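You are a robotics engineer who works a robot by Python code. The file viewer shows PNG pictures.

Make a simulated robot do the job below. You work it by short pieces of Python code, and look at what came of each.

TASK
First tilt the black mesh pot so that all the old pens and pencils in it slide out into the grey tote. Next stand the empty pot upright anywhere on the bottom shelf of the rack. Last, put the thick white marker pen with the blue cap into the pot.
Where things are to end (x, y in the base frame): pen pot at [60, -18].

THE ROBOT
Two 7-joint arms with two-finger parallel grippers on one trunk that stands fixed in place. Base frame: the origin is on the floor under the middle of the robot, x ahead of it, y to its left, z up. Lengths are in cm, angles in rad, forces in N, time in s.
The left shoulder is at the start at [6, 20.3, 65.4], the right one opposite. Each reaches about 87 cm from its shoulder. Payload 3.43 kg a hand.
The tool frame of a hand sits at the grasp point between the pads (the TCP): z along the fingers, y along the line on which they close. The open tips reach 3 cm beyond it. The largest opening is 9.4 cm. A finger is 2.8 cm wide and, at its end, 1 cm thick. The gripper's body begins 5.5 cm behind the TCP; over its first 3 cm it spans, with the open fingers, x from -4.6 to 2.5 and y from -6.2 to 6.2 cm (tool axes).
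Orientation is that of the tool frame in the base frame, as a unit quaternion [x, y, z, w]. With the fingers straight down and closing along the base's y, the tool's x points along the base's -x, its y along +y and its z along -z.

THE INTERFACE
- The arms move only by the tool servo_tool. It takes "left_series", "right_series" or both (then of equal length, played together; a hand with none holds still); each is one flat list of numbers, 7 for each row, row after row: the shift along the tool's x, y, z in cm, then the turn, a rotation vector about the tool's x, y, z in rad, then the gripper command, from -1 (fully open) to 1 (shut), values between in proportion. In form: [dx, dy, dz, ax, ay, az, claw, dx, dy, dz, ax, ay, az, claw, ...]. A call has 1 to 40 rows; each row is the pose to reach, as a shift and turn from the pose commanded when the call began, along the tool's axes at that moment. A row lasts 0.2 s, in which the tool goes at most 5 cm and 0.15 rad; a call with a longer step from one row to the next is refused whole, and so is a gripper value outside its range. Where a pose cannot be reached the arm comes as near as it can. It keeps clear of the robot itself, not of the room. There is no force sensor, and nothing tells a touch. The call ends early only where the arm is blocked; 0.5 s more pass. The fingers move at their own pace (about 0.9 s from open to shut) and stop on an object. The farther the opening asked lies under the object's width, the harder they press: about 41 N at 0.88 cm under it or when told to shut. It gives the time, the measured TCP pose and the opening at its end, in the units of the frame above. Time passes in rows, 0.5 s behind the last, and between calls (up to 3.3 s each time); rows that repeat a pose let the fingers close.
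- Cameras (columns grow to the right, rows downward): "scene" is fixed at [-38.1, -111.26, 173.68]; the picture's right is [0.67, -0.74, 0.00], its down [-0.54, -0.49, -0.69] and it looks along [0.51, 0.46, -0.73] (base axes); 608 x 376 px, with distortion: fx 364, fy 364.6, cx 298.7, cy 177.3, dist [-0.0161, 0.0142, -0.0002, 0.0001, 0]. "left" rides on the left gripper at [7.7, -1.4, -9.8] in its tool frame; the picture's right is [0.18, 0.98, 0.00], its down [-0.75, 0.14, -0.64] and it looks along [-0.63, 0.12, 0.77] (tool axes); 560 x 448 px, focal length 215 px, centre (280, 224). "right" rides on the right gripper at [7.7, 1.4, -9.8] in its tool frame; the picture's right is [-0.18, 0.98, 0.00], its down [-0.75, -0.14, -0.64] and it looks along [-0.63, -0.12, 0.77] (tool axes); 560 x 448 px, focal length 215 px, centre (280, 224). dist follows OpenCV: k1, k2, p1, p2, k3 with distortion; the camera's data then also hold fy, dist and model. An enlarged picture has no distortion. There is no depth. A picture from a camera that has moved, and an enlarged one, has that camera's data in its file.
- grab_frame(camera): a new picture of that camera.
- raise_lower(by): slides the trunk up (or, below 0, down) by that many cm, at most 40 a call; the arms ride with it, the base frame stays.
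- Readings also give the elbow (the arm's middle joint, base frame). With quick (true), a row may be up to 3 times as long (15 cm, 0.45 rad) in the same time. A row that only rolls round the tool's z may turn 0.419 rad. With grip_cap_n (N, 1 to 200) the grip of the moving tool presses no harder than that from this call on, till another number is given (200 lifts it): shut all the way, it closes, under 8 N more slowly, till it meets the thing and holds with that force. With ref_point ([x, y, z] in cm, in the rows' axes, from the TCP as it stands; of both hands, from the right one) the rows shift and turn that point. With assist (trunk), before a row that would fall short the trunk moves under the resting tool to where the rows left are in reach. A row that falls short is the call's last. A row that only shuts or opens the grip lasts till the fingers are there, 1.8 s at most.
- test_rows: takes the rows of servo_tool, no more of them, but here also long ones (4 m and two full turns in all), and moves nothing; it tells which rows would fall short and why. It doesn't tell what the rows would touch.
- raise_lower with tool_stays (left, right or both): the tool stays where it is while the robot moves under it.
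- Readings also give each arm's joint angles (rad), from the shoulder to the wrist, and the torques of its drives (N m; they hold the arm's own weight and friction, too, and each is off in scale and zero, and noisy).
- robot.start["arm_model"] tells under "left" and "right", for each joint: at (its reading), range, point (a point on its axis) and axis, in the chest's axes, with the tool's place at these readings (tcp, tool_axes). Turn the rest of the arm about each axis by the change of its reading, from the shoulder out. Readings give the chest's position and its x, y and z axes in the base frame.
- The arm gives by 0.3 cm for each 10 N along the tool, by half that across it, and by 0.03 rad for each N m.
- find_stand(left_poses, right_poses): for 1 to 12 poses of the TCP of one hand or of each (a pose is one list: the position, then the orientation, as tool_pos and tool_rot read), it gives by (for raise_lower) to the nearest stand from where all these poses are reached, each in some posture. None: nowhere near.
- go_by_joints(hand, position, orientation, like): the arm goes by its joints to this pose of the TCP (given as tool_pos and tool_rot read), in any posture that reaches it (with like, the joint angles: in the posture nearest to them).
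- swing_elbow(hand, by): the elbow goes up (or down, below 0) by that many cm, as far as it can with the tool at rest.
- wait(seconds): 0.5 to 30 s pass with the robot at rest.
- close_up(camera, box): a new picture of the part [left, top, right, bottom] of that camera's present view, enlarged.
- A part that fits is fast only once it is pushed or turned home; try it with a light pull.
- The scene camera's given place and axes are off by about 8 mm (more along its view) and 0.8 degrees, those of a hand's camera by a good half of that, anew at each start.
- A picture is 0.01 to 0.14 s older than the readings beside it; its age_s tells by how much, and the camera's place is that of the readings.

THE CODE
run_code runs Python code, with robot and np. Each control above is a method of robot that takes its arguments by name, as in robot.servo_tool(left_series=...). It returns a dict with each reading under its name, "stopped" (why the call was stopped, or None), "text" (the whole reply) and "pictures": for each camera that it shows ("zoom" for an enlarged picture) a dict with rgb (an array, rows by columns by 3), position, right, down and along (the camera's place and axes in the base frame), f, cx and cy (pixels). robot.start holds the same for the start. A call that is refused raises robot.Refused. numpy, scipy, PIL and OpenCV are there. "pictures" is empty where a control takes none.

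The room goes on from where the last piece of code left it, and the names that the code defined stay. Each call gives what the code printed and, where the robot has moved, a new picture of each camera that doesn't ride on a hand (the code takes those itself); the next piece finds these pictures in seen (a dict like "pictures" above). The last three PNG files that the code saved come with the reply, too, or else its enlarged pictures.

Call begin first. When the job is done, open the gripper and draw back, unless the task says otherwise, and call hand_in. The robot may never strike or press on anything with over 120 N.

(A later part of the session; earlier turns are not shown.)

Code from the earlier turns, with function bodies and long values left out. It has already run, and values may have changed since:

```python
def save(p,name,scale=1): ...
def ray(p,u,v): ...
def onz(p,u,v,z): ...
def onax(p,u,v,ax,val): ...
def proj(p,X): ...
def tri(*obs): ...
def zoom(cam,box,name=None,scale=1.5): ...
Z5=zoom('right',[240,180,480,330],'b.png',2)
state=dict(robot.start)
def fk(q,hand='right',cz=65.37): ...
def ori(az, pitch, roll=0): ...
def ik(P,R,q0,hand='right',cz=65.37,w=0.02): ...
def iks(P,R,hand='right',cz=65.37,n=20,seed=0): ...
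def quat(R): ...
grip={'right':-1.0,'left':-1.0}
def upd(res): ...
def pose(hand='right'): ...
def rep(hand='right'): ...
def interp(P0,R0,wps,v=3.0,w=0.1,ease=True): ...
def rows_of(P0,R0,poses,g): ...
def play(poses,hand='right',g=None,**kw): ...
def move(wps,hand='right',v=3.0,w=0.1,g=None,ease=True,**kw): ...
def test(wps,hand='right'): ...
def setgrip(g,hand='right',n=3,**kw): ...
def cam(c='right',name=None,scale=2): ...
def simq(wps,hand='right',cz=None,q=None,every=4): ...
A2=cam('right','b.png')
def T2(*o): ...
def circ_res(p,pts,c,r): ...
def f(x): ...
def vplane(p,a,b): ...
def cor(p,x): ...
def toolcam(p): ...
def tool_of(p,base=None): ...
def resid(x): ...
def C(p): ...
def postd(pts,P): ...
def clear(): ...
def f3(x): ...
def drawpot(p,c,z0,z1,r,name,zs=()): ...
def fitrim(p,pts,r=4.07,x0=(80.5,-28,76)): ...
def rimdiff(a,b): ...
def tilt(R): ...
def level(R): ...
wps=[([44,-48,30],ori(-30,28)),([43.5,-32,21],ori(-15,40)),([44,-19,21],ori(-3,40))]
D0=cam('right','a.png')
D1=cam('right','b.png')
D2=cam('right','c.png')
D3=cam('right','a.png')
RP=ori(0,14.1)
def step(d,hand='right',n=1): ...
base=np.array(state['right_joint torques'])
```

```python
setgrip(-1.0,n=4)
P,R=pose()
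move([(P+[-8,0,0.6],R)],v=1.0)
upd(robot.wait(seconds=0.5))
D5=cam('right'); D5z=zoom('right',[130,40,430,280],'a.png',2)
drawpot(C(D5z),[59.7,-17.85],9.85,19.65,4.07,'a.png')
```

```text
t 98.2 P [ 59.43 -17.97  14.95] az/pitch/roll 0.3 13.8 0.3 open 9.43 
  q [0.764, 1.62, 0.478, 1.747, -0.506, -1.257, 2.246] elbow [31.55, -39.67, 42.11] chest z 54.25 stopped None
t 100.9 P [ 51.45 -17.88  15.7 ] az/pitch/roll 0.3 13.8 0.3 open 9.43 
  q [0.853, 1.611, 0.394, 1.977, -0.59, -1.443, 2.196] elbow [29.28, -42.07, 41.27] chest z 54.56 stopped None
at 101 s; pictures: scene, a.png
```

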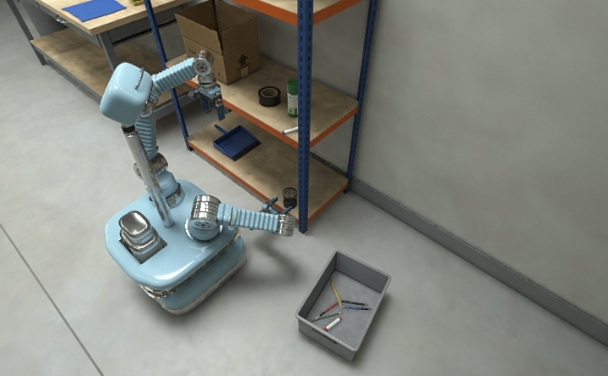

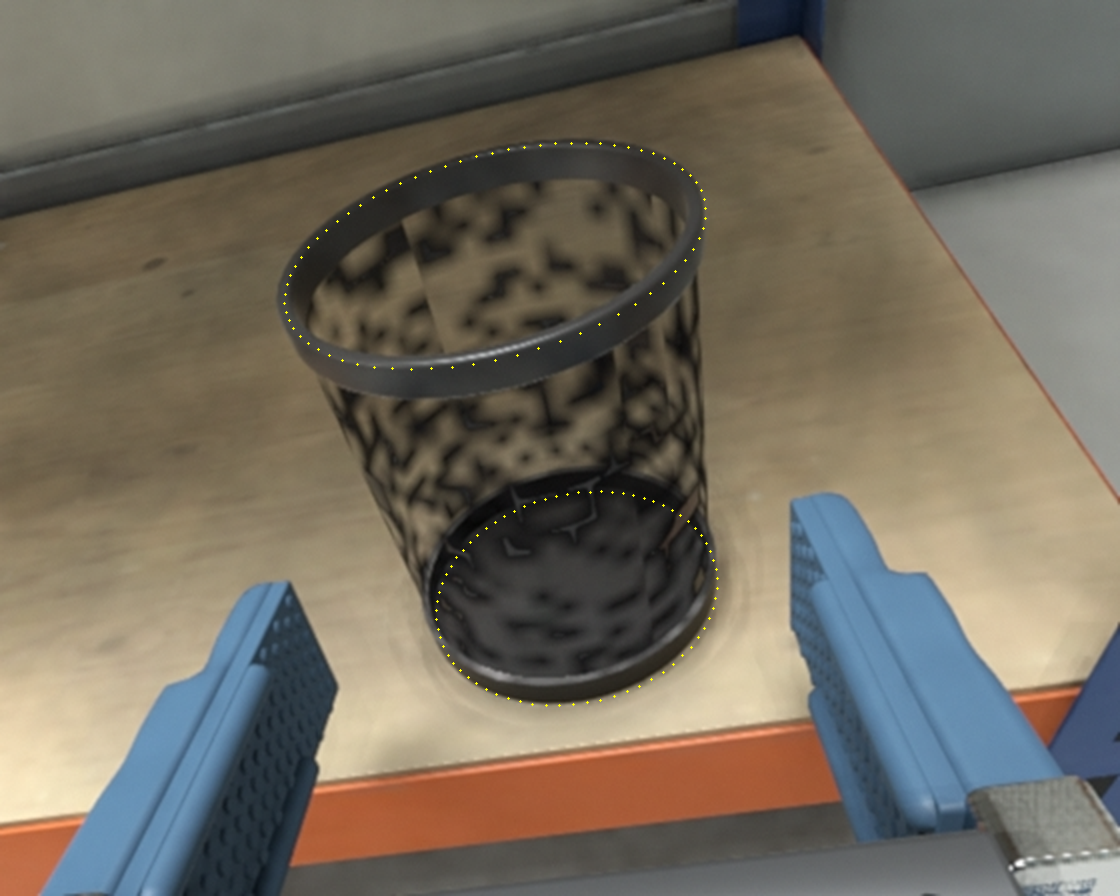

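```python
POT2=np.array([59.75,-17.8])
move([([47,-18,17.5],ori(0,22)),([43,-20,25],ori(0,50))],v=2,w=0.08)
D6=cam('right')
upd(robot.raise_lower(by=10)); rep()
cz=state['chest position'][2]
MB=np.array([53.23,-20.37,67.5]); MCAP=np.array([65.6,-25.41,67.5]); md=(MCAP-MB)/np.linalg.norm(MCAP-MB); maz=np.degrees(np.arctan2(md[1],md[0])); print(maz)
RV=ori(maz,65,180)
VP=np.array([43,-17,76.])
q0=np.array(state['right_joint angles'])
qv,e=ik(VP,RV,np.array([0.5,0.2,0.5,1.6,0,1.4,0]),cz=cz,w=0.1); print(qv,e,fk(qv,cz=cz)[2])
HP=np.array([[0,0,0],[1.4,5.7,3],[1.4,-5.7,3],[-1.4,5.7,3],[-1.4,-5.7,3],[9.5,1.4,-9],[9.5,1.4,-12],[-4.6,0,-5.5],[2.5,6.2,-5.5],[2.5,-6.2,-5.5],[-2.5,6.2,-5.5],[-2.5,-6.2,-5.5]])
for s in np.linspace(0,1,11):
    q=q0+s*(qv-q0); P,R,pts=fk(q,cz=cz); H=P+HP@R.T
    print('%.1f'%s,P,'xmax %.1f'%H[:,0].max(),'elb',pts[3],'wr',pts[5],R[:,2])
```

```text
t 104.8 P [ 43.15 -19.98  24.76] az/pitch/roll 0.1 50.2 0.2 open 9.43 
  q [0.866, 1.1, 0.656, 2.51, 0.342, -1.194, 1.988] elbow [28.37, -46.33, 58.85] chest z 54.28 stopped None
t 106.5 P [ 43.12 -19.95  34.86] az/pitch/roll 0.1 50.2 0.2 open 9.43 
  q [0.862, 1.098, 0.651, 2.51, 0.34, -1.192, 1.993] elbow [28.18, -46.04, 68.85] chest z 64.26 stopped None
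-22.167817094955645
[ 0.3  -0.04  0.8   1.98 -0.67  1.14  1.08] 0.0010811225707509375 [[  6.04 -14.83  49.18]
 [  6.03 -20.37  64.39]
 [  5.58 -23.76  74.1 ]
 [  7.74 -30.08  97.46]
 [ 17.24 -25.16  98.87]
 [ 34.97 -13.73  94.58]
 [ 37.71 -14.85  88.23]]
0.0 [ 43.08 -20.02  35.  ] xmax 46.1 elb [ 28.45 -46.22  68.88] wr [ 29.97 -20.02  50.76] [ 0.64  0.   -0.77]
0.1 [ 47.19 -17.24  38.76] xmax 51.7 elb [ 28.53 -45.04  73.12] wr [ 32.81 -20.72  52.94] [ 0.7   0.17 -0.69]
0.2 [ 49.92 -14.32  42.96] xmax 55.6 elb [ 28.1  -43.59  77.21] wr [ 35.48 -21.13  55.81] [ 0.7   0.33 -0.63]
0.3 [ 51.24 -11.61  47.16] xmax 57.6 elb [ 27.15 -41.94  81.1 ] wr [ 37.85 -21.23  59.34] [ 0.65  0.47 -0.59]
0.4 [51.37 -9.49 51.08] xmax 57.8 elb [ 25.69 -40.15  84.72] wr [ 39.76 -20.98  63.47] [ 0.57  0.56 -0.6 ]
0.5 [50.67 -8.31 54.61] xmax 57.3 elb [ 23.72 -38.28  87.99] wr [ 41.08 -20.38  68.11] [ 0.47  0.59 -0.66]
0.6 [49.56 -8.23 57.94] xmax 55.9 elb [ 21.27 -36.42  90.87] wr [ 41.67 -19.46  73.17] [ 0.38  0.55 -0.74]
0.7 [48.3  -9.29 61.39] xmax 54.1 elb [ 18.38 -34.61  93.29] wr [ 41.43 -18.26  78.5 ] [ 0.33  0.44 -0.83]
0.8 [ 46.95 -11.32  65.38] xmax 52.1 elb [ 15.12 -32.92  95.22] wr [ 40.26 -16.85  83.95] [ 0.33  0.27 -0.91]
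0.9 [ 45.32 -14.01  70.22] xmax 50.0 elb [ 11.55 -31.4   96.62] wr [ 38.12 -15.31  89.37] [ 0.35  0.06 -0.93]
1.0 [ 43. -17.  76.] xmax 47.5 elb [  7.74 -30.08  97.46] wr [ 34.97 -13.73  94.58] [ 0.39 -0.16 -0.91]
at 107 s; pictures: scene
```

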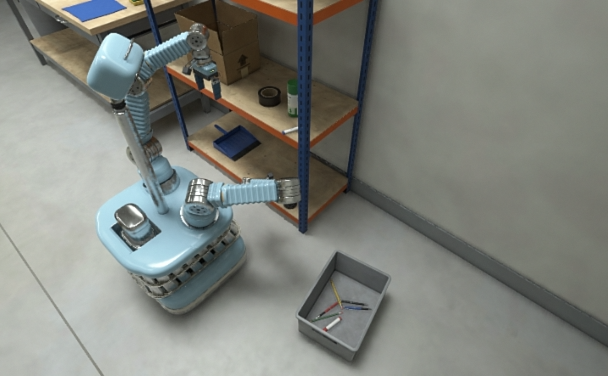

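```python
Pl,Rl=pose('left')
wl=[(np.array([28,17,90.]),Rl)]
test(wl,'left')
move(wl,'left',v=3)
q0=np.array(state['right_joint angles'])
qv,e=ik(np.array([42,-18,76.]),ori(maz,68,180),np.array([0.7,0.1,0.7,1.9,-0.3,1.2,0.3]),cz=cz,w=0.1); print(qv,e)
qA=np.array([0.62,0.72,0.5,2.42,0.05,-0.1,1.4])
qB=np.array([0.6,0.3,0.6,2.25,-0.2,0.7,0.9])
def jpath(qs,n):
    out=[]
    for a,b in zip(qs[:-1],qs[1:]):
        out+=[a+(b-a)*s for s in np.linspace(0,1,n+1)[1:]]
    return out
for q in jpath([q0,qA,qB,qv],4):
    P,R,pts=fk(q,cz=cz); H=P+HP@R.T
    print(P,'xmax %.1f xmin %.1f'%(H[:,0].max(),H[:,0].min()),'elb',pts[3],'wr',pts[5],R[:,2],R[:,0])
```

```text
every row is in reach
t 109.3 P [27.95 16.86 90.29] az/pitch/roll -134.9 89.8 44.9 open 9.41 
  q [-1.192, -0.176, -0.38, 1.585, -0.326, 1.965, 0.737] elbow [6.33, 34.73, 95.26] chest z 64.26 stopped None
[ 0.59 -0.11  1.    1.98 -0.55  1.13  0.96] 0.0007237810038249127
[ 43.99 -16.67  36.28] xmax 48.7 xmin 36.8 elb [ 28.81 -45.03  72.39] wr [ 31.32 -20.75  51.87] [ 0.62  0.2  -0.76] [0.72 0.25 0.65]
[ 43.65 -13.91  37.7 ] xmax 49.6 xmin 35.4 elb [ 28.73 -43.72  75.79] wr [ 32.67 -21.5   53.26] [ 0.54  0.37 -0.76] [0.58 0.49 0.65]
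[ 42.24 -11.98  39.23] xmax 48.7 xmin 33.9 elb [ 28.27 -42.3   79.06] wr [ 34.   -22.18  55.  ] [ 0.4   0.5  -0.77] [0.36 0.68 0.63]
[ 40.   -11.17  40.86] xmax 46.4 xmin 32.5 elb [ 27.4  -40.81  82.18] wr [ 35.26 -22.77  57.08] [ 0.23  0.57 -0.79] [0.1  0.79 0.6 ]
[ 40.41 -12.07  43.85] xmax 46.7 xmin 33.1 elb [ 25.34 -40.07  85.13] wr [ 37.05 -23.78  60.34] [ 0.16  0.57 -0.8 ] [-0.14  0.82  0.56]
[ 40.31 -13.49  46.85] xmax 46.5 xmin 33.2 elb [ 23.05 -39.11  87.84] wr [ 38.45 -24.61  63.98] [ 0.09  0.54 -0.83] [-0.37  0.8   0.48]
[ 39.8  -15.42  49.93] xmax 46.2 xmin 33.2 elb [ 20.56 -37.95  90.29] wr [ 39.41 -25.22  67.93] [ 0.02  0.48 -0.88] [-0.56  0.73  0.39]
[ 38.95 -17.8   53.19] xmax 45.3 xmin 33.1 elb [ 17.9  -36.59  92.44] wr [ 39.89 -25.57  72.14] [-0.05  0.38 -0.92] [-0.72  0.63  0.29]
[ 40.83 -18.29  58.33] xmax 46.3 xmin 33.6 elb [ 15.15 -34.87  94.34] wr [ 40.24 -23.79  78.07] [ 0.03  0.27 -0.96] [-0.81  0.57  0.13]
[ 42.03 -18.57  63.89] xmax 46.6 xmin 33.1 elb [ 12.27 -32.98  95.9 ] wr [ 39.53 -21.45  84.03] [ 0.12  0.14 -0.98] [-0.86  0.5  -0.04]
[ 42.46 -18.51  69.82] xmax 46.8 xmin 31.9 elb [  9.27 -30.94  97.08] wr [ 37.73 -18.54  89.76] [ 0.23  0.   -0.97] [-0.88  0.43 -0.21]
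[ 42. -18.  76.] xmax 46.4 xmin 30.2 elb [  6.21 -28.78  97.86] wr [ 34.88 -15.1   95.  ] [ 0.35 -0.14 -0.93] [-0.86  0.35 -0.37]
at 109 s; pictures: scene
```

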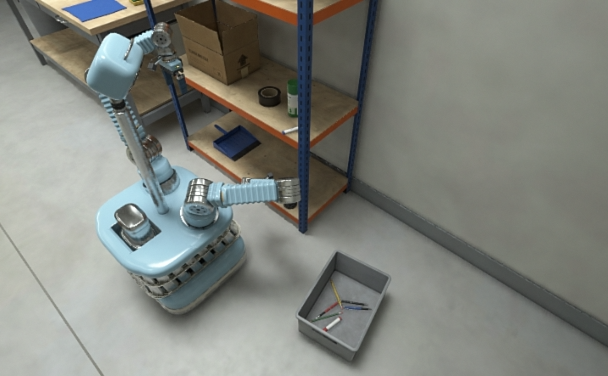

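```python
def jposes(qs,cz,dq=0.07):
    out=[]
    for a,b in zip(qs[:-1],qs[1:]):
        n=int(np.ceil(np.abs(b-a).max()/dq))
        for s in np.linspace(0,1,n+1)[1:]:
            P,R,_=fk(a+(b-a)*s,cz=cz); out.append((P,R))
    return out
ps=jposes([q0,qA,qB,qv],cz); print(len(ps))
Pm,Rm=pose()
print(robot.test_rows(right_series=rows_of(Pm,Rm,ps[:40],-1.0))['text'])
play(ps[:28])
```

```text
35
every row is in reach
t 115.4 P [ 39.04 -17.67  53.  ] az/pitch/roll 97.2 67.9 -39.8 open 9.43 
  q [0.583, 0.295, 0.586, 2.248, -0.201, 0.702, 0.902] elbow [17.88, -36.19, 92.34] chest z 64.32 stopped None
at 115 s; pictures: scene
```

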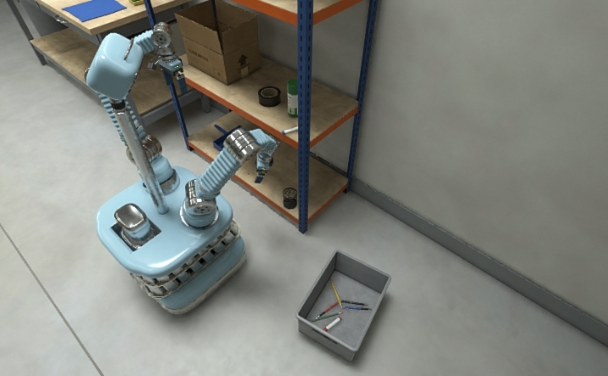

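```python
play(ps[28:])
RM=ori(maz,80,180)
mlat=np.array([md[1],-md[0],0])
H0=MB+2.0*md+[0,0,12.5]-1.0*mlat
q=simq([(H0,RM),(MB+2.9*md+[0,0,2.4],RM)],every=2)
print(postd(fk(q,cz=cz)[2],fk(q,cz=cz)[0]))
move([(np.array([46,-17.5,80]),RM),(H0,RM)],v=2,w=0.08,g=0.0)
upd(robot.wait(seconds=0.5)); clear()
E1=cam('right','a.png'); E1z=zoom('right',[170,120,390,296],'b.png',2)
```

```text
t 117.3 P [ 41.99 -18.08  76.21] az/pitch/roll -22.0 68.3 -179.4 open 9.43 
  q [0.307, -0.086, 0.75, 1.97, -0.581, 1.162, 0.99] elbow [6.49, -29.8, 97.46] chest z 64.32 stopped None
[ 45.3  -18.67  77.38] q [ 0.3   0.05  0.75  1.82 -0.62  1.26  0.97] e 0.00 elb [ 10.86 -31.01  96.92] wr [ 39.1  -16.19  96.76]
[ 52.07 -19.69  79.13] q [ 0.22  0.32  0.72  1.45 -0.69  1.48  0.9 ] e 0.00 elb [ 19.46 -31.74  94.13] wr [ 47.79 -17.96  99.1 ]
[ 55.61 -20.62  76.63] q [ 0.21  0.44  0.69  1.33 -0.72  1.51  0.86] e 0.00 elb [ 23.35 -31.76  92.03] wr [ 52.31 -19.27  96.82]
[ 55.92 -21.46  69.9 ] q [ 0.28  0.45  0.67  1.51 -0.74  1.33  0.9 ] e 0.00 elb [ 23.5  -33.07  91.36] wr [ 52.61 -20.12  90.09]
[19.68  8.85  8.24]
t 120.5 P [ 55.5  -19.97  80.05] az/pitch/roll -21.2 79.7 -179.4 open 4.69 
  q [0.204, 0.466, 0.791, 1.222, -0.771, 1.635, 0.86] elbow [23.95, -31.26, 91.75] chest z 64.36 stopped None
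post dist [20.23 10.43  9.61]
at 121 s; pictures: scene, a.png, b.png
```

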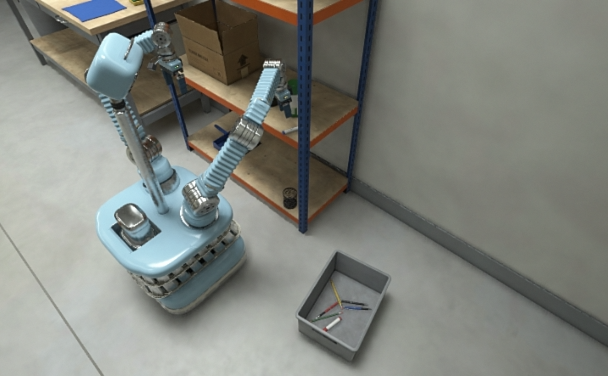

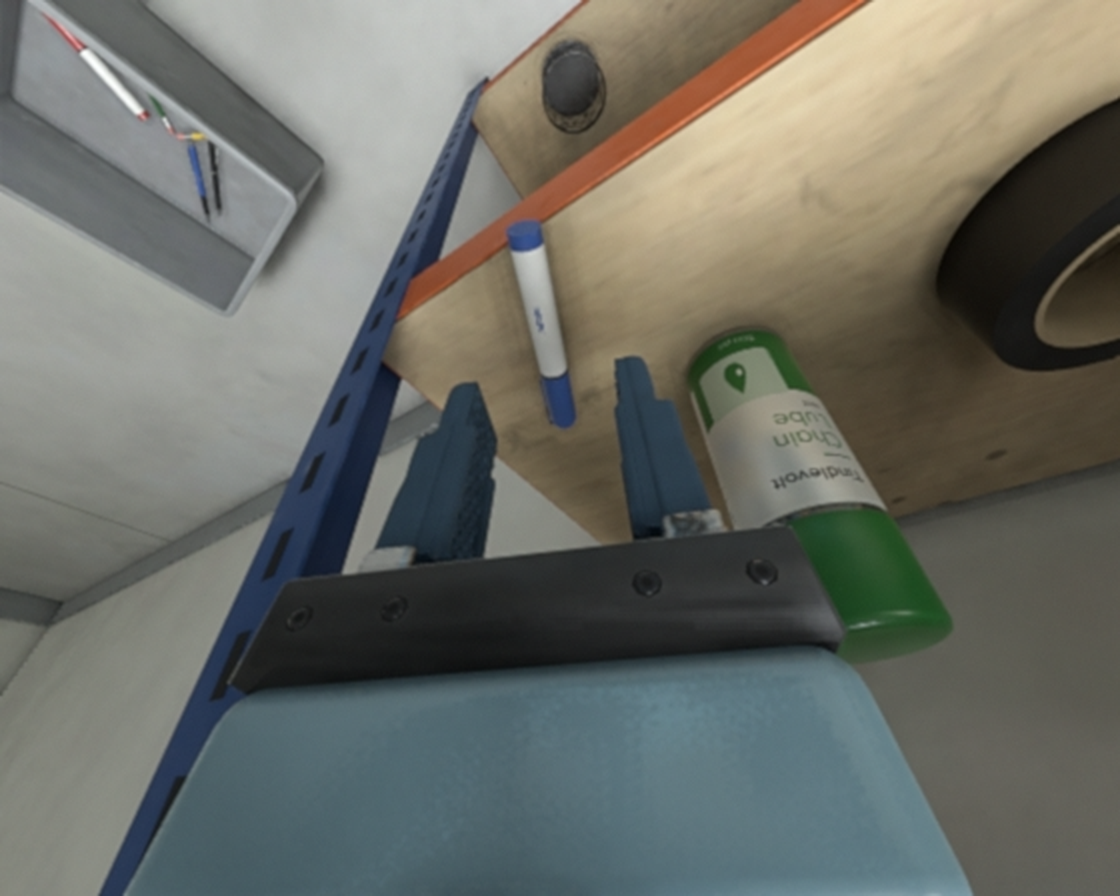

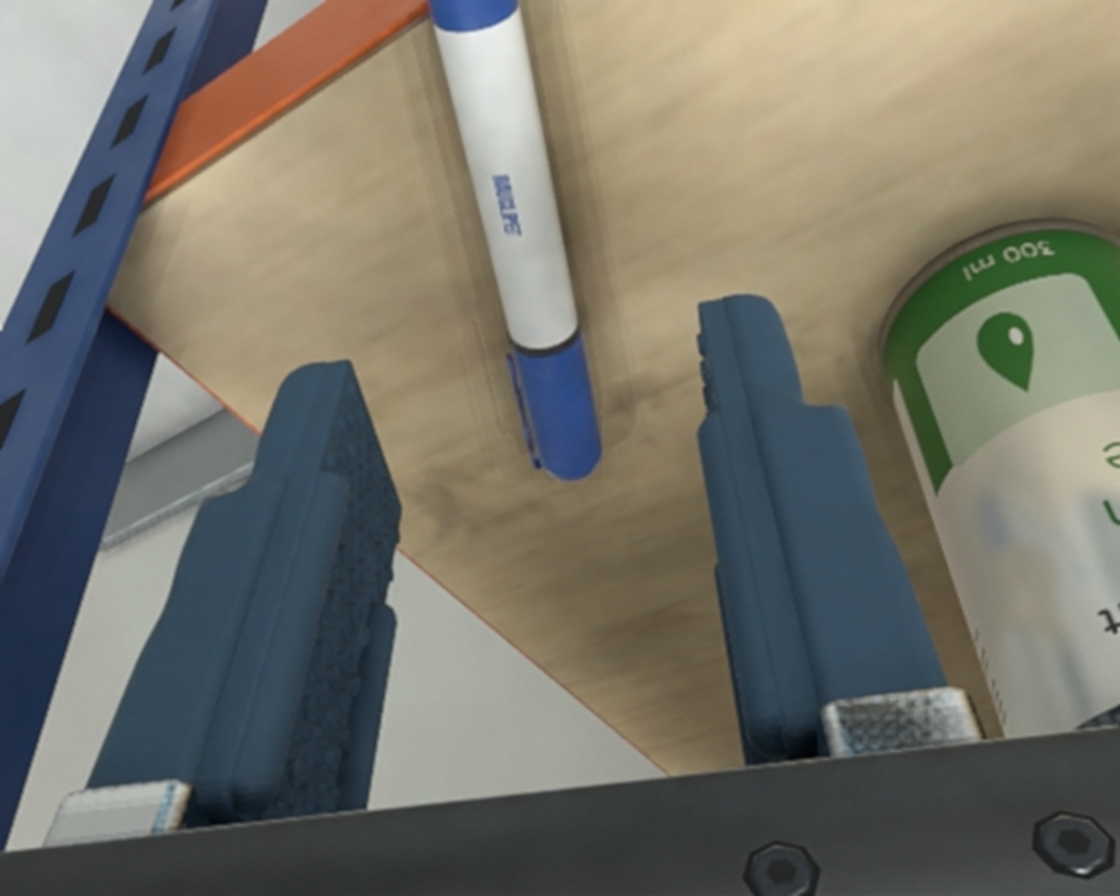

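```python
b=onz(C(E1),524/2,231/2,67.35); c=onz(C(E1z),573/2,455/2,67.35); print(b,c)
print(T2((C(E1),524,231),(C(A2),251,469),(C(Z5),427,350)))
e=[onz(C(E1z),u/2,v/2,67.35) for u,v in [(435,30),(519,15),(510,338),(578,325)]]; print(e,np.linalg.norm(e[0]-e[1]))
m1=(e[0]+e[1])/2; m2=(e[2]+e[3])/2; md=(m2-m1)/np.linalg.norm(m2-m1); maz=np.degrees(np.arctan2(md[1],md[0])); print(maz,m1,m2)
mlat=np.array([md[1],-md[0],0])
MB=m1+md*((b-m1)@md); print(MB)
RM=ori(maz,85,180)
GP=MB+3.2*md   # grip point on the marker axis
GT=GP-RM[:,2]*(69.85-67.35)/np.sin(np.radians(85)); print(GT)
move([(GT+[0,0,4.0],RM)],v=1.2,w=0.04)
upd(robot.wait(seconds=0.5)); rep(); clear()
E2z=zoom('right',[170,100,390,276],'b.png',2)
Zs=zoom('scene',[250,80,340,150],'a.png',2)
```

```text
[ 53.59 -20.31  67.35] [ 65.66 -25.35  67.35]
(array([ 53.32, -20.28,  67.76]), [0.16, 0.16, 0.03])
[array([ 54.05, -21.43,  67.35]), array([ 54.68, -19.9 ,  67.35]), array([ 61.23, -24.49,  67.35]), array([ 61.79, -22.86,  67.35])] 1.6548391151201352
-22.83584188578016 [ 54.37 -20.66  67.35] [ 61.51 -23.67  67.35]
[ 53.58 -20.33  67.35]
[ 56.32 -21.49  69.85]
t 122.8 P [ 56.22 -21.58  73.83] az/pitch/roll -23.1 84.9 179.9 open 4.69 
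  q [0.304, 0.522, 0.794, 1.304, -0.749, 1.562, 0.869] elbow [25.12, -32.97, 89.99] chest z 64.37 stopped None
t 123.3 P [ 56.22 -21.58  73.85] az/pitch/roll -23.1 84.9 179.9 open 4.69 
  q [0.304, 0.52, 0.794, 1.302, -0.749, 1.562, 0.869] elbow [25.12, -32.97, 89.99] chest z 64.37 stopped None
post dist [18.3   7.31  7.87]
at 123 s; pictures: scene, b.png, a.png
```

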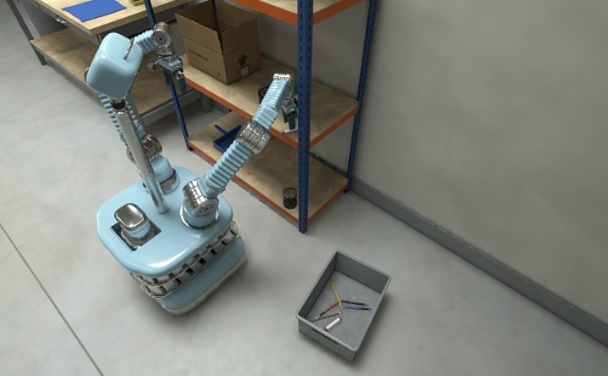

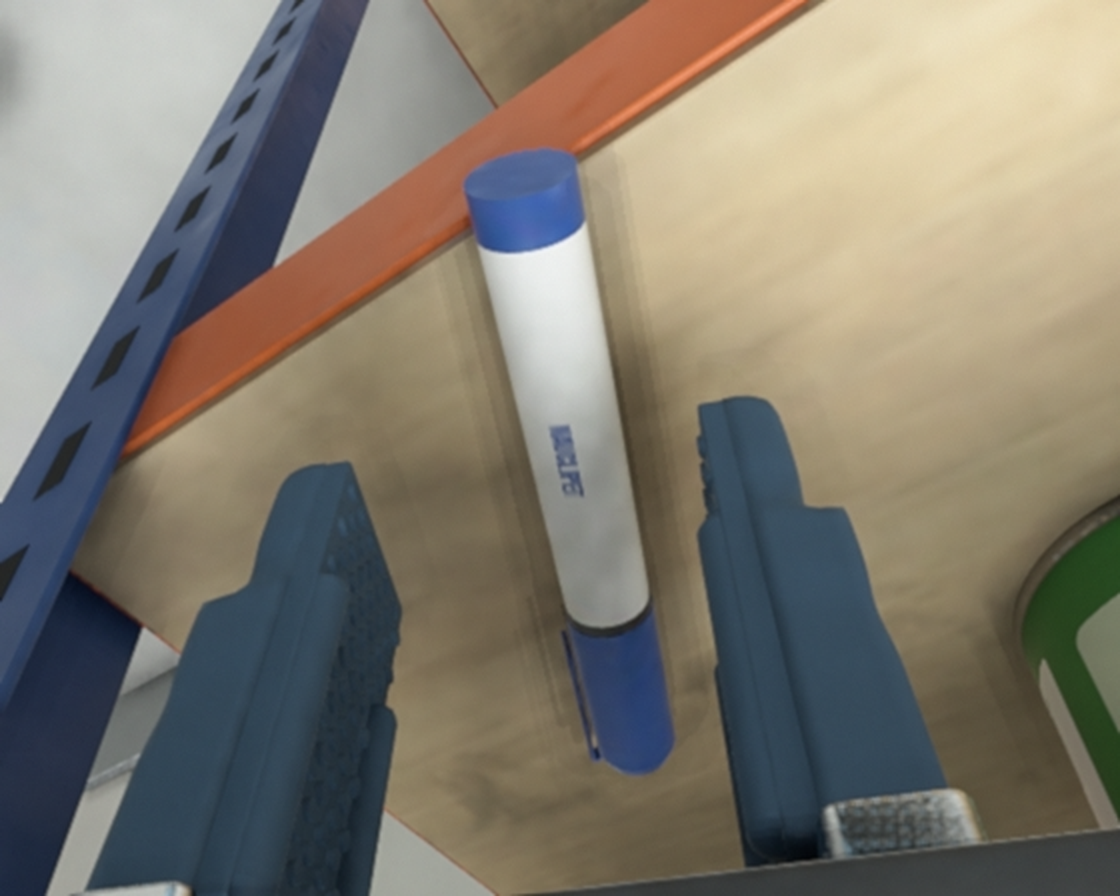

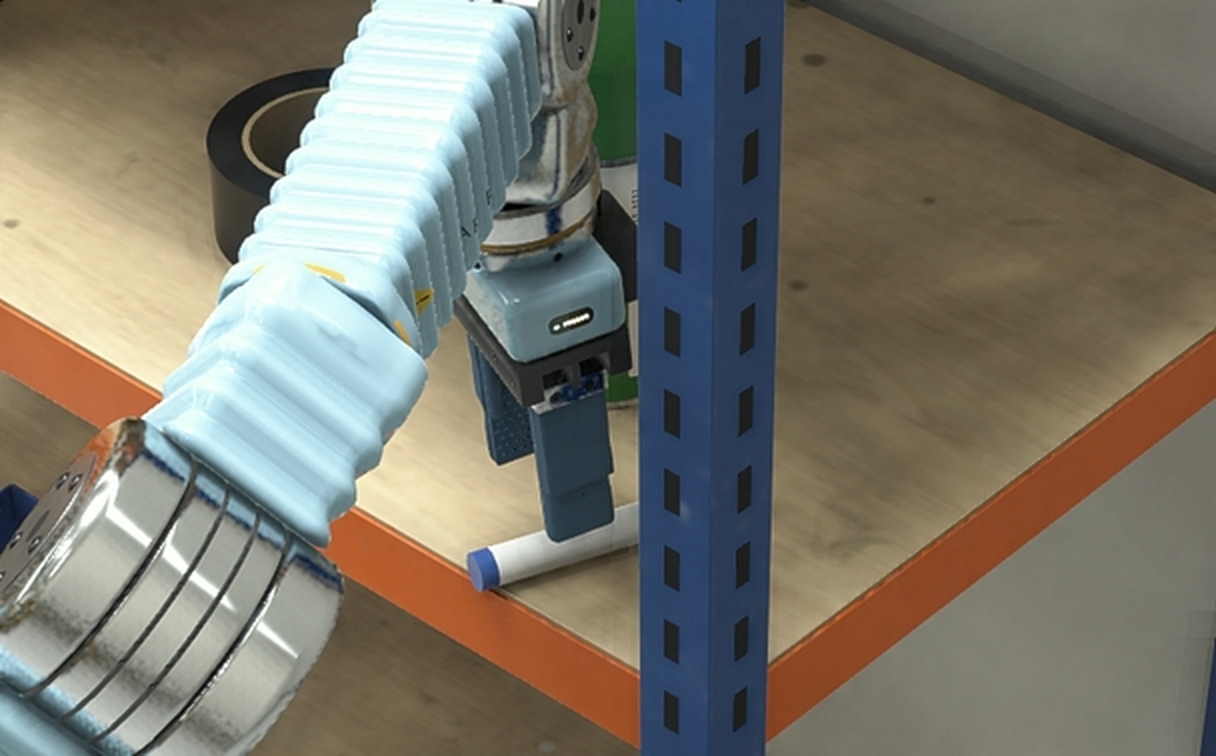

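```python
Pt,Rt=tool_of(E2z)
e=[onz(C(E2z),u/2,v/2,67.35) for u,v in [(479,243),(586,218),(566,615),(651,600)]]
m1=(e[0]+e[1])/2; m2=(e[2]+e[3])/2; print(m1,m2,np.linalg.norm(e[0]-e[1]),Rt.T@(m1-Pt),Rt.T@(m2-Pt))
off=((Rt.T@(m1-Pt))[1]*0.7+(Rt.T@(m2-Pt))[1]*0.3); print(off)
P,R=pose()
move([(P+R[:,1]*np.clip(off,-0.4,0.4)+[0,0,70.7-P[2]],R)],v=0.8)
upd(robot.wait(seconds=0.5))
base=np.array(state['right_joint torques']); print(pose()[0],base)
for i in range(6):
    step([0,0,-0.22],n=2); t=np.array(state['right_joint torques']); print(pose()[0],t-base)
    if abs((t-base)[1])>1.5 or abs((t-base)[3])>1.0 or pose()[0][2]<69.85: break
rep(); clear()
E3z=zoom('right',[170,100,390,276],'b.png',2)
Zs=zoom('scene',[270,105,320,145],'a.png',2)
```

```text
[ 54.18 -20.36  67.35] [ 61.55 -23.48  67.35] 1.661957182907469 [2.84 0.35 6.39] [-5.14  0.35  7.11]
0.35006549375666846
t 124.9 P [ 56.34 -21.18  70.71] az/pitch/roll -23.1 84.9 179.9 open 4.69 
  q [0.323, 0.531, 0.775, 1.386, -0.754, 1.475, 0.899] elbow [25.67, -33.56, 89.67] chest z 64.37 stopped None
[ 56.33 -21.17  70.73] [ -6.81 -16.7    6.91  -4.28  -0.12  -0.03   0.01]
[ 56.42 -21.27  70.54] [ 0.39 -0.12 -0.11  0.11  0.01 -0.13 -0.04]
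[ 56.21 -21.41  70.18] [ 0.43 -0.25 -0.2   0.07  0.01 -0.13  0.04]
[ 56.19 -21.4   69.97] [ 0.4   0.49 -0.22  0.14 -0.03 -0.13  0.01]
[ 56.34 -21.35  69.84] [ 0.06  0.65 -0.33 -0.1  -0.04 -0.11 -0.04]
t 128.0 P [ 56.34 -21.35  69.84] az/pitch/roll -23.1 84.9 179.9 open 4.69 
  q [0.333, 0.527, 0.771, 1.414, -0.756, 1.449, 0.904] elbow [25.71, -33.71, 89.84] chest z 64.37 stopped None
post dist [17.97  7.46  8.23]
at 128 s; pictures: scene, b.png, a.png
```

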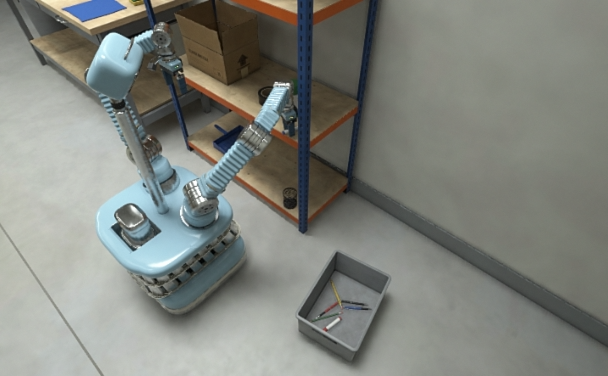

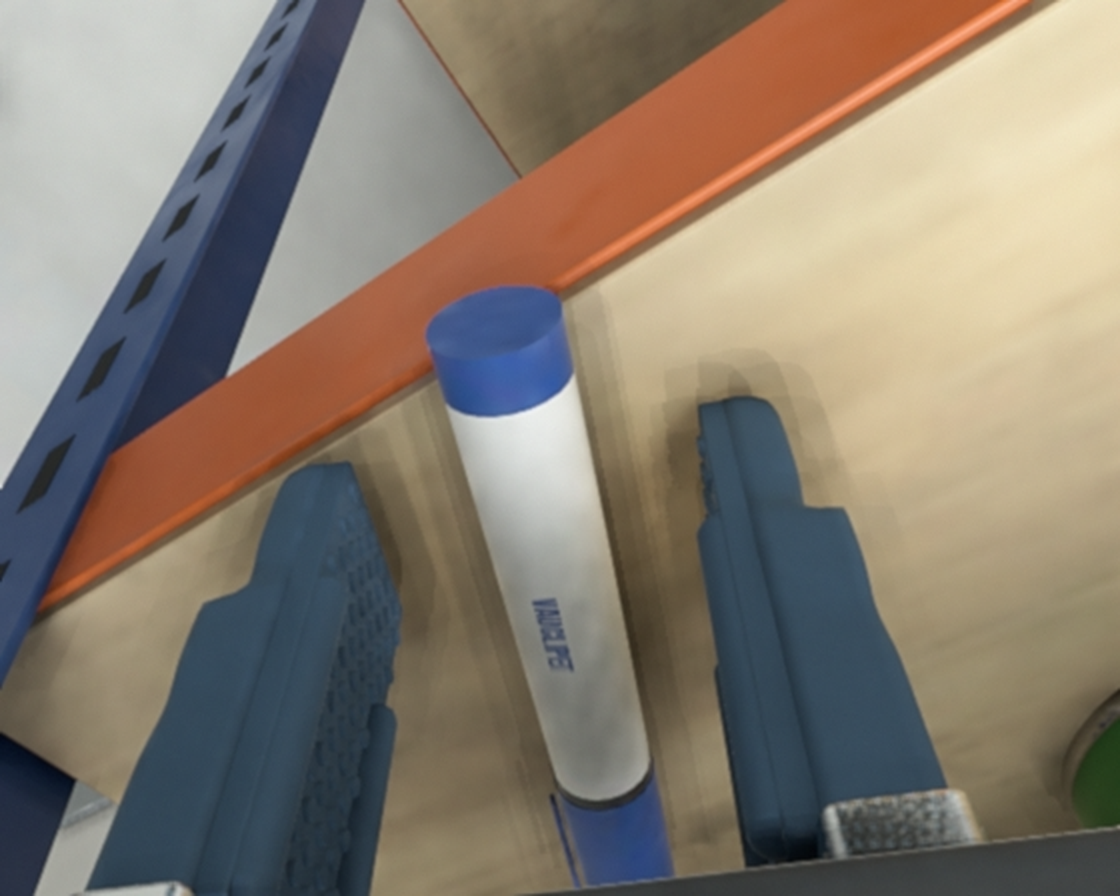

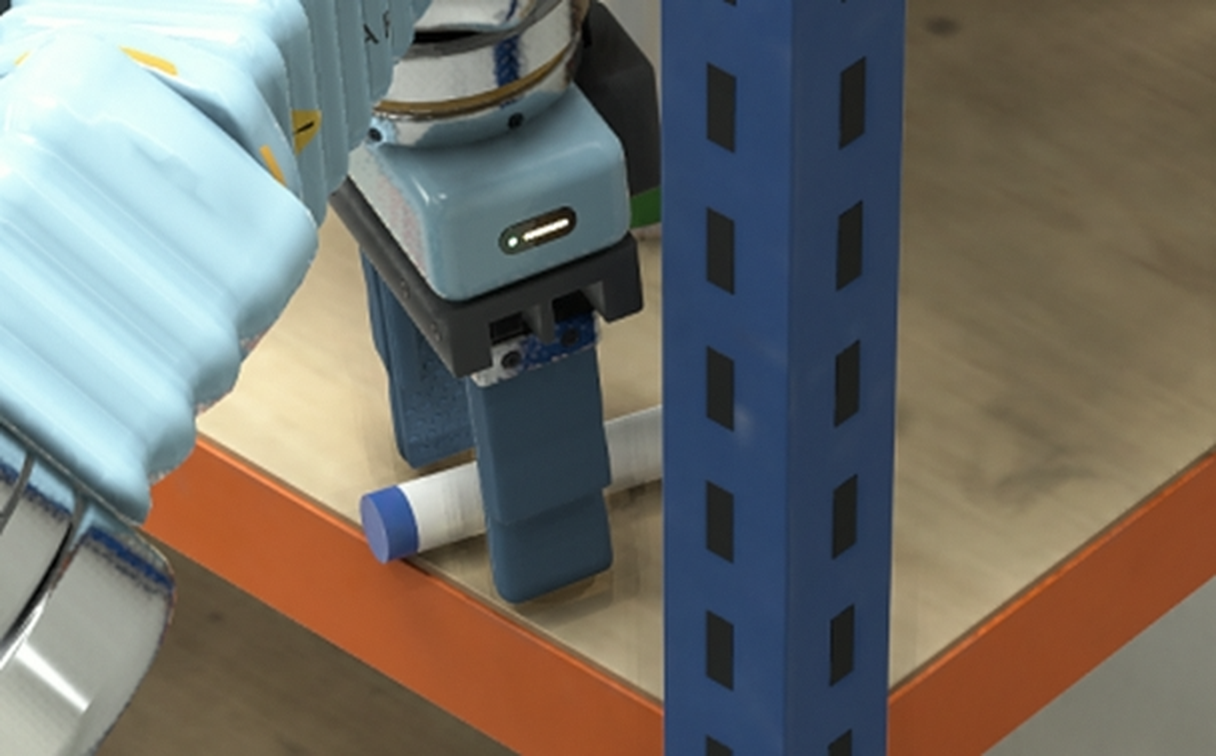

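```python
step([0,0,-0.17],n=2); t=np.array(state['right_joint torques']); print(pose()[0],t-base)
if abs((t-base)[1])>2.0:
    step([0,0,0.17],n=2); t=np.array(state['right_joint torques']); print('back',pose()[0],t-base)
rows=[]
for g in (0.15,0.3,0.45,0.55,0.65,0.75,1.0,1.0): rows+=[0,0,0,0,0,0,g]
upd(robot.servo_tool(right_series=rows)); grip['right']=1.0; rep()
E4z=zoom('right',[170,100,390,276],'a.png',2)
PM,RMg=pose()
move([(PM+[0,0,1.5],RMg)],v=0.5)
E5z=zoom('right',[170,100,390,276],'b.png',2)
```

```text
[ 56.29 -21.51  69.63] [ 0.01  0.15  0.02  0.4   0.16 -0.1   0.01]
t 131.7 P [ 56.3  -21.5   69.66] az/pitch/roll -22.3 85.1 -179.2 open 1.53 
  q [0.332, 0.532, 0.766, 1.412, -0.752, 1.449, 0.902] elbow [25.51, -33.64, 89.8] chest z 64.38 stopped None
t 132.8 P [ 56.28 -21.44  71.22] az/pitch/roll -22.1 85.0 -179.0 open 1.53 
  q [0.316, 0.524, 0.768, 1.377, -0.744, 1.485, 0.89] elbow [25.2, -33.06, 89.87] chest z 64.37 stopped None
at 133 s; pictures: scene, a.png, b.png
```

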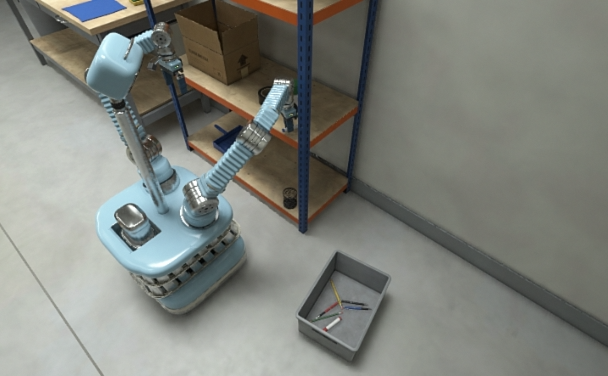

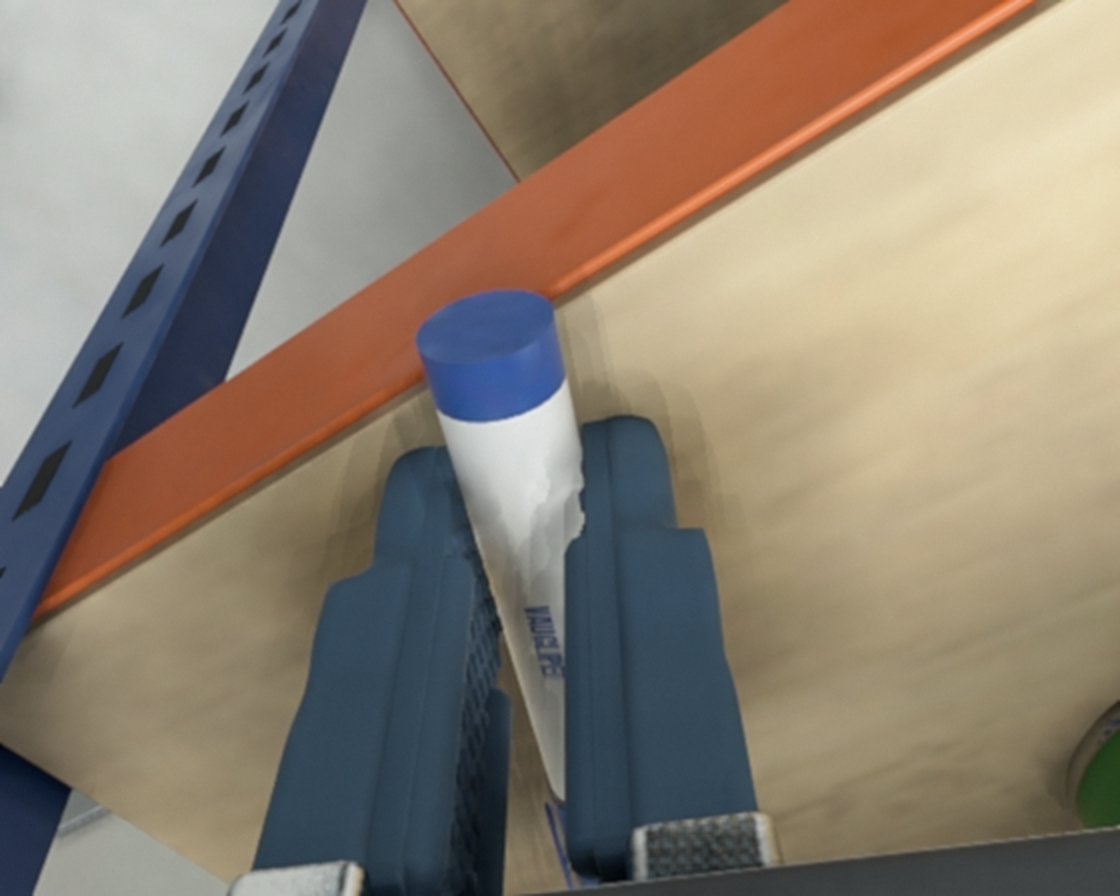

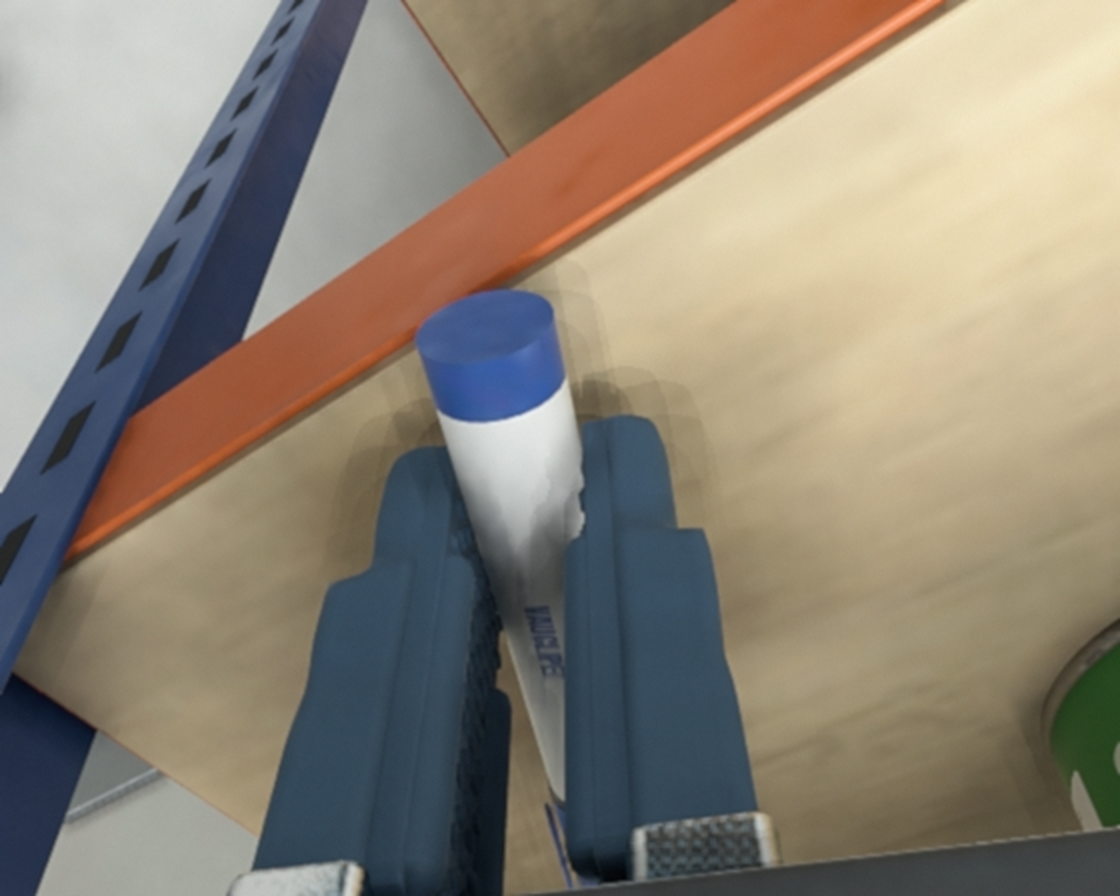

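```python
MBt=RMg.T@(MB+[0,0.1,0]-PM); MCt=RMg.T@(MB+[0,0.1,0]+13.2*md-PM); MBt[1]=MCt[1]=0; print(MBt,MCt)
HP2=np.vstack([HP,MBt,MCt])
move([(PM+[-1,1.2,4],RMg),(np.array([37.5,-16,72]),RMg)],v=2); clear()
q1=np.array(state['right_joint angles']); cz=state['chest position'][2]
qB2=np.array([0.62,0.27,0.6,2.27,-0.2,0.7,0.9])
for q in jpath([q1,qB2,qA,q0],4):
    P,R,pts=fk(q,cz=cz); H=P+HP2@R.T
    print(P,'xmax %.1f xmin %.1f'%(H[:,0].max(),H[:,0].min()),'tip',H[-1],'elb',pts[3],'wr',pts[5])
RI=ori(0,10)
axd=(MCt-MBt)/np.linalg.norm(MCt-MBt); print('marker dir',RI@axd)
GI=np.r_[POT2,0]-RI@(MBt+8*axd); GI[2]=23; print(GI,GI+RI@MBt,GI+RI@MCt)
q=simq([([48,-18,33],ori(0,25)),(GI+[0,0,11],RI),(GI,RI)],q=q0,cz=58,every=2)
```

```text
[3.19 0.   2.05] [-9.96  0.    3.17]
t 136.0 P [ 37.49 -15.94  71.95] az/pitch/roll -29.5 85.2 173.5 open 1.53 
  q [0.429, -0.038, 0.859, 2.021, -0.374, 1.26, 0.949] elbow [8.05, -30.26, 97.64] chest z 64.39 stopped None
post dist [35.72 22.76 21.02]
[ 38.63 -16.73  67.29] xmax 47.6 xmin 30.5 tip [ 47.61 -20.96  64.  ] elb [ 10.64 -31.57  96.83] wr [ 38.14 -18.24  87.73]
[ 39.13 -17.42  62.47] xmax 47.6 xmin 31.9 tip [ 47.56 -21.94  58.28] elb [ 12.98 -33.09  95.84] wr [ 39.44 -21.13  82.63]
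[ 39.01 -18.05  57.85] xmax 46.8 xmin 32.7 tip [ 46.77 -22.92  52.82] elb [ 15.11 -34.71  94.56] wr [ 39.75 -23.79  77.51]
[ 38.32 -18.65  53.46] xmax 45.3 xmin 32.4 tip [ 45.29 -23.89  47.68] elb [ 17.   -36.42  93.03] wr [ 39.15 -26.12  72.53]
[ 39.38 -16.1   50.19] xmax 45.8 xmin 32.7 tip [ 44.99 -22.    43.63] elb [ 19.89 -37.9   90.82] wr [ 38.88 -25.68  68.3 ]
[ 40.07 -13.96  47.09] xmax 46.2 xmin 32.9 tip [ 43.94 -20.28  39.72] elb [ 22.6  -39.13  88.27] wr [ 38.12 -24.94  64.3 ]
[ 40.3  -12.31  44.05] xmax 46.6 xmin 33.0 tip [ 42.18 -18.71  35.99] elb [ 25.12 -40.11  85.42] wr [ 36.9  -23.96  60.58]
[ 40.   -11.17  40.99] xmax 46.4 xmin 32.5 tip [ 39.73 -17.29  32.52] elb [ 27.4  -40.81  82.31] wr [ 35.26 -22.77  57.21]
[ 42.24 -11.98  39.36] xmax 48.7 xmin 33.9 tip [ 39.9  -17.22  30.62] elb [ 28.27 -42.3   79.19] wr [ 34.   -22.18  55.13]
[ 43.65 -13.91  37.83] xmax 49.6 xmin 35.4 tip [ 39.59 -17.66  28.95] elb [ 28.73 -43.72  75.92] wr [ 32.67 -21.5   53.39]
[ 43.99 -16.67  36.41] xmax 48.7 xmin 36.8 tip [ 38.82 -18.58  27.53] elb [ 28.81 -45.03  72.52] wr [ 31.32 -20.75  52.  ]
[ 43.16 -19.93  35.23] xmax 46.9 xmin 36.1 tip [ 37.56 -19.92  26.4 ] elb [ 28.49 -46.17  69.03] wr [ 30.   -19.95  50.95]
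marker dir [-0.09  0.   -1.  ]
[ 57.89 -17.8   23.  ] [ 60.46 -17.8   25.79] [ 59.29 -17.8   12.64]
[ 44.37 -19.45  29.88] q [ 0.86  1.13  0.65  2.51  0.22 -1.27  2.02] e 0.00 elb [ 28.72 -46.14  61.51] wr [ 29.57 -19.46  44.07]
[ 46.79 -18.48  31.96] q [ 0.85  1.2   0.63  2.49 -0.01 -1.42  2.05] e 0.00 elb [ 29.44 -45.7   59.23] wr [ 29.27 -18.48  42.6 ]
[ 51.3  -17.93  33.33] q [ 0.82  1.26  0.62  2.37 -0.19 -1.45  2.08] e 0.00 elb [ 30.49 -44.7   57.61] wr [ 32.04 -17.93  40.35]
[ 57.89 -17.8   34.  ] q [ 0.77  1.31  0.62  2.15 -0.33 -1.4   2.13] e 0.00 elb [ 31.91 -43.11  56.08] wr [ 37.71 -17.79  37.57]
[ 57.89 -17.8   26.67] q [ 0.77  1.47  0.52  1.98 -0.47 -1.38  2.19] e 0.00 elb [ 32.06 -41.72  50.55] wr [ 37.71 -17.79  30.23]
[ 57.89 -17.8   23.  ] q [ 0.77  1.55  0.47  1.88 -0.52 -1.37  2.23] e 0.00 elb [ 31.92 -40.77  47.91] wr [ 37.71 -17.79  26.57]
at 136 s; pictures: scene
```

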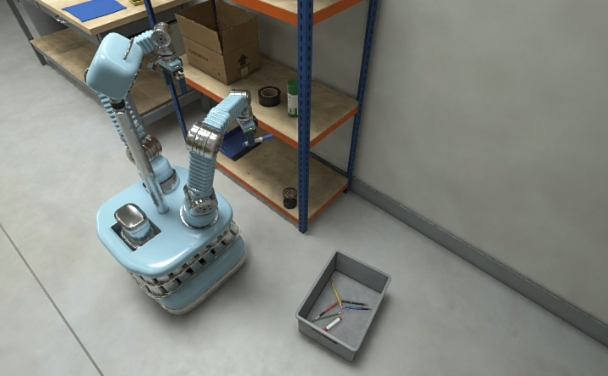

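```python
ps=jposes([q1,qB2,qA,q0],cz,dq=0.065); print(len(ps))
Pm,Rm=pose()
print(robot.test_rows(right_series=rows_of(Pm,Rm,ps[:40],1.0))['text'])
res=play(ps)
if np.linalg.norm(pose()[0]-ps[-1][0])<1 and state['right_joint angles'][5]<-0.8:
    upd(robot.raise_lower(by=-6)); rep()
    wps=[([48,-18,34],ori(0,25)),(GI+[0,0,10.5],RI)]
    test(wps+[(GI,RI)])
    move(wps,v=2,w=0.08)
    upd(robot.wait(seconds=0.5))
    F1=cam('right','a.png'); Zs=zoom('scene',[245,155,335,225],'b.png',2)
```

```text
39
every row is in reach
t 144.4 P [ 43.35 -20.02  35.23] az/pitch/roll 0.5 49.8 0.5 open 1.53 
  q [0.857, 1.08, 0.649, 2.515, 0.33, -1.183, 2.011] elbow [28.17, -46.14, 69.51] chest z 64.23 stopped None
t 145.7 P [ 43.28 -19.86  29.42] az/pitch/roll 0.7 49.8 0.6 open 1.53 
  q [0.848, 1.082, 0.641, 2.513, 0.325, -1.183, 2.018] elbow [28.76, -46.02, 63.5] chest z 58.43 stopped None
every row is in reach
t 149.0 P [ 58.17 -17.69  33.33] az/pitch/roll -0.3 10.1 0.1 open 1.53 
  q [0.768, 1.333, 0.611, 2.128, -0.346, -1.395, 2.138] elbow [32.03, -42.94, 55.7] chest z 58.43 stopped None
at 150 s; pictures: scene, a.png, b.png
```

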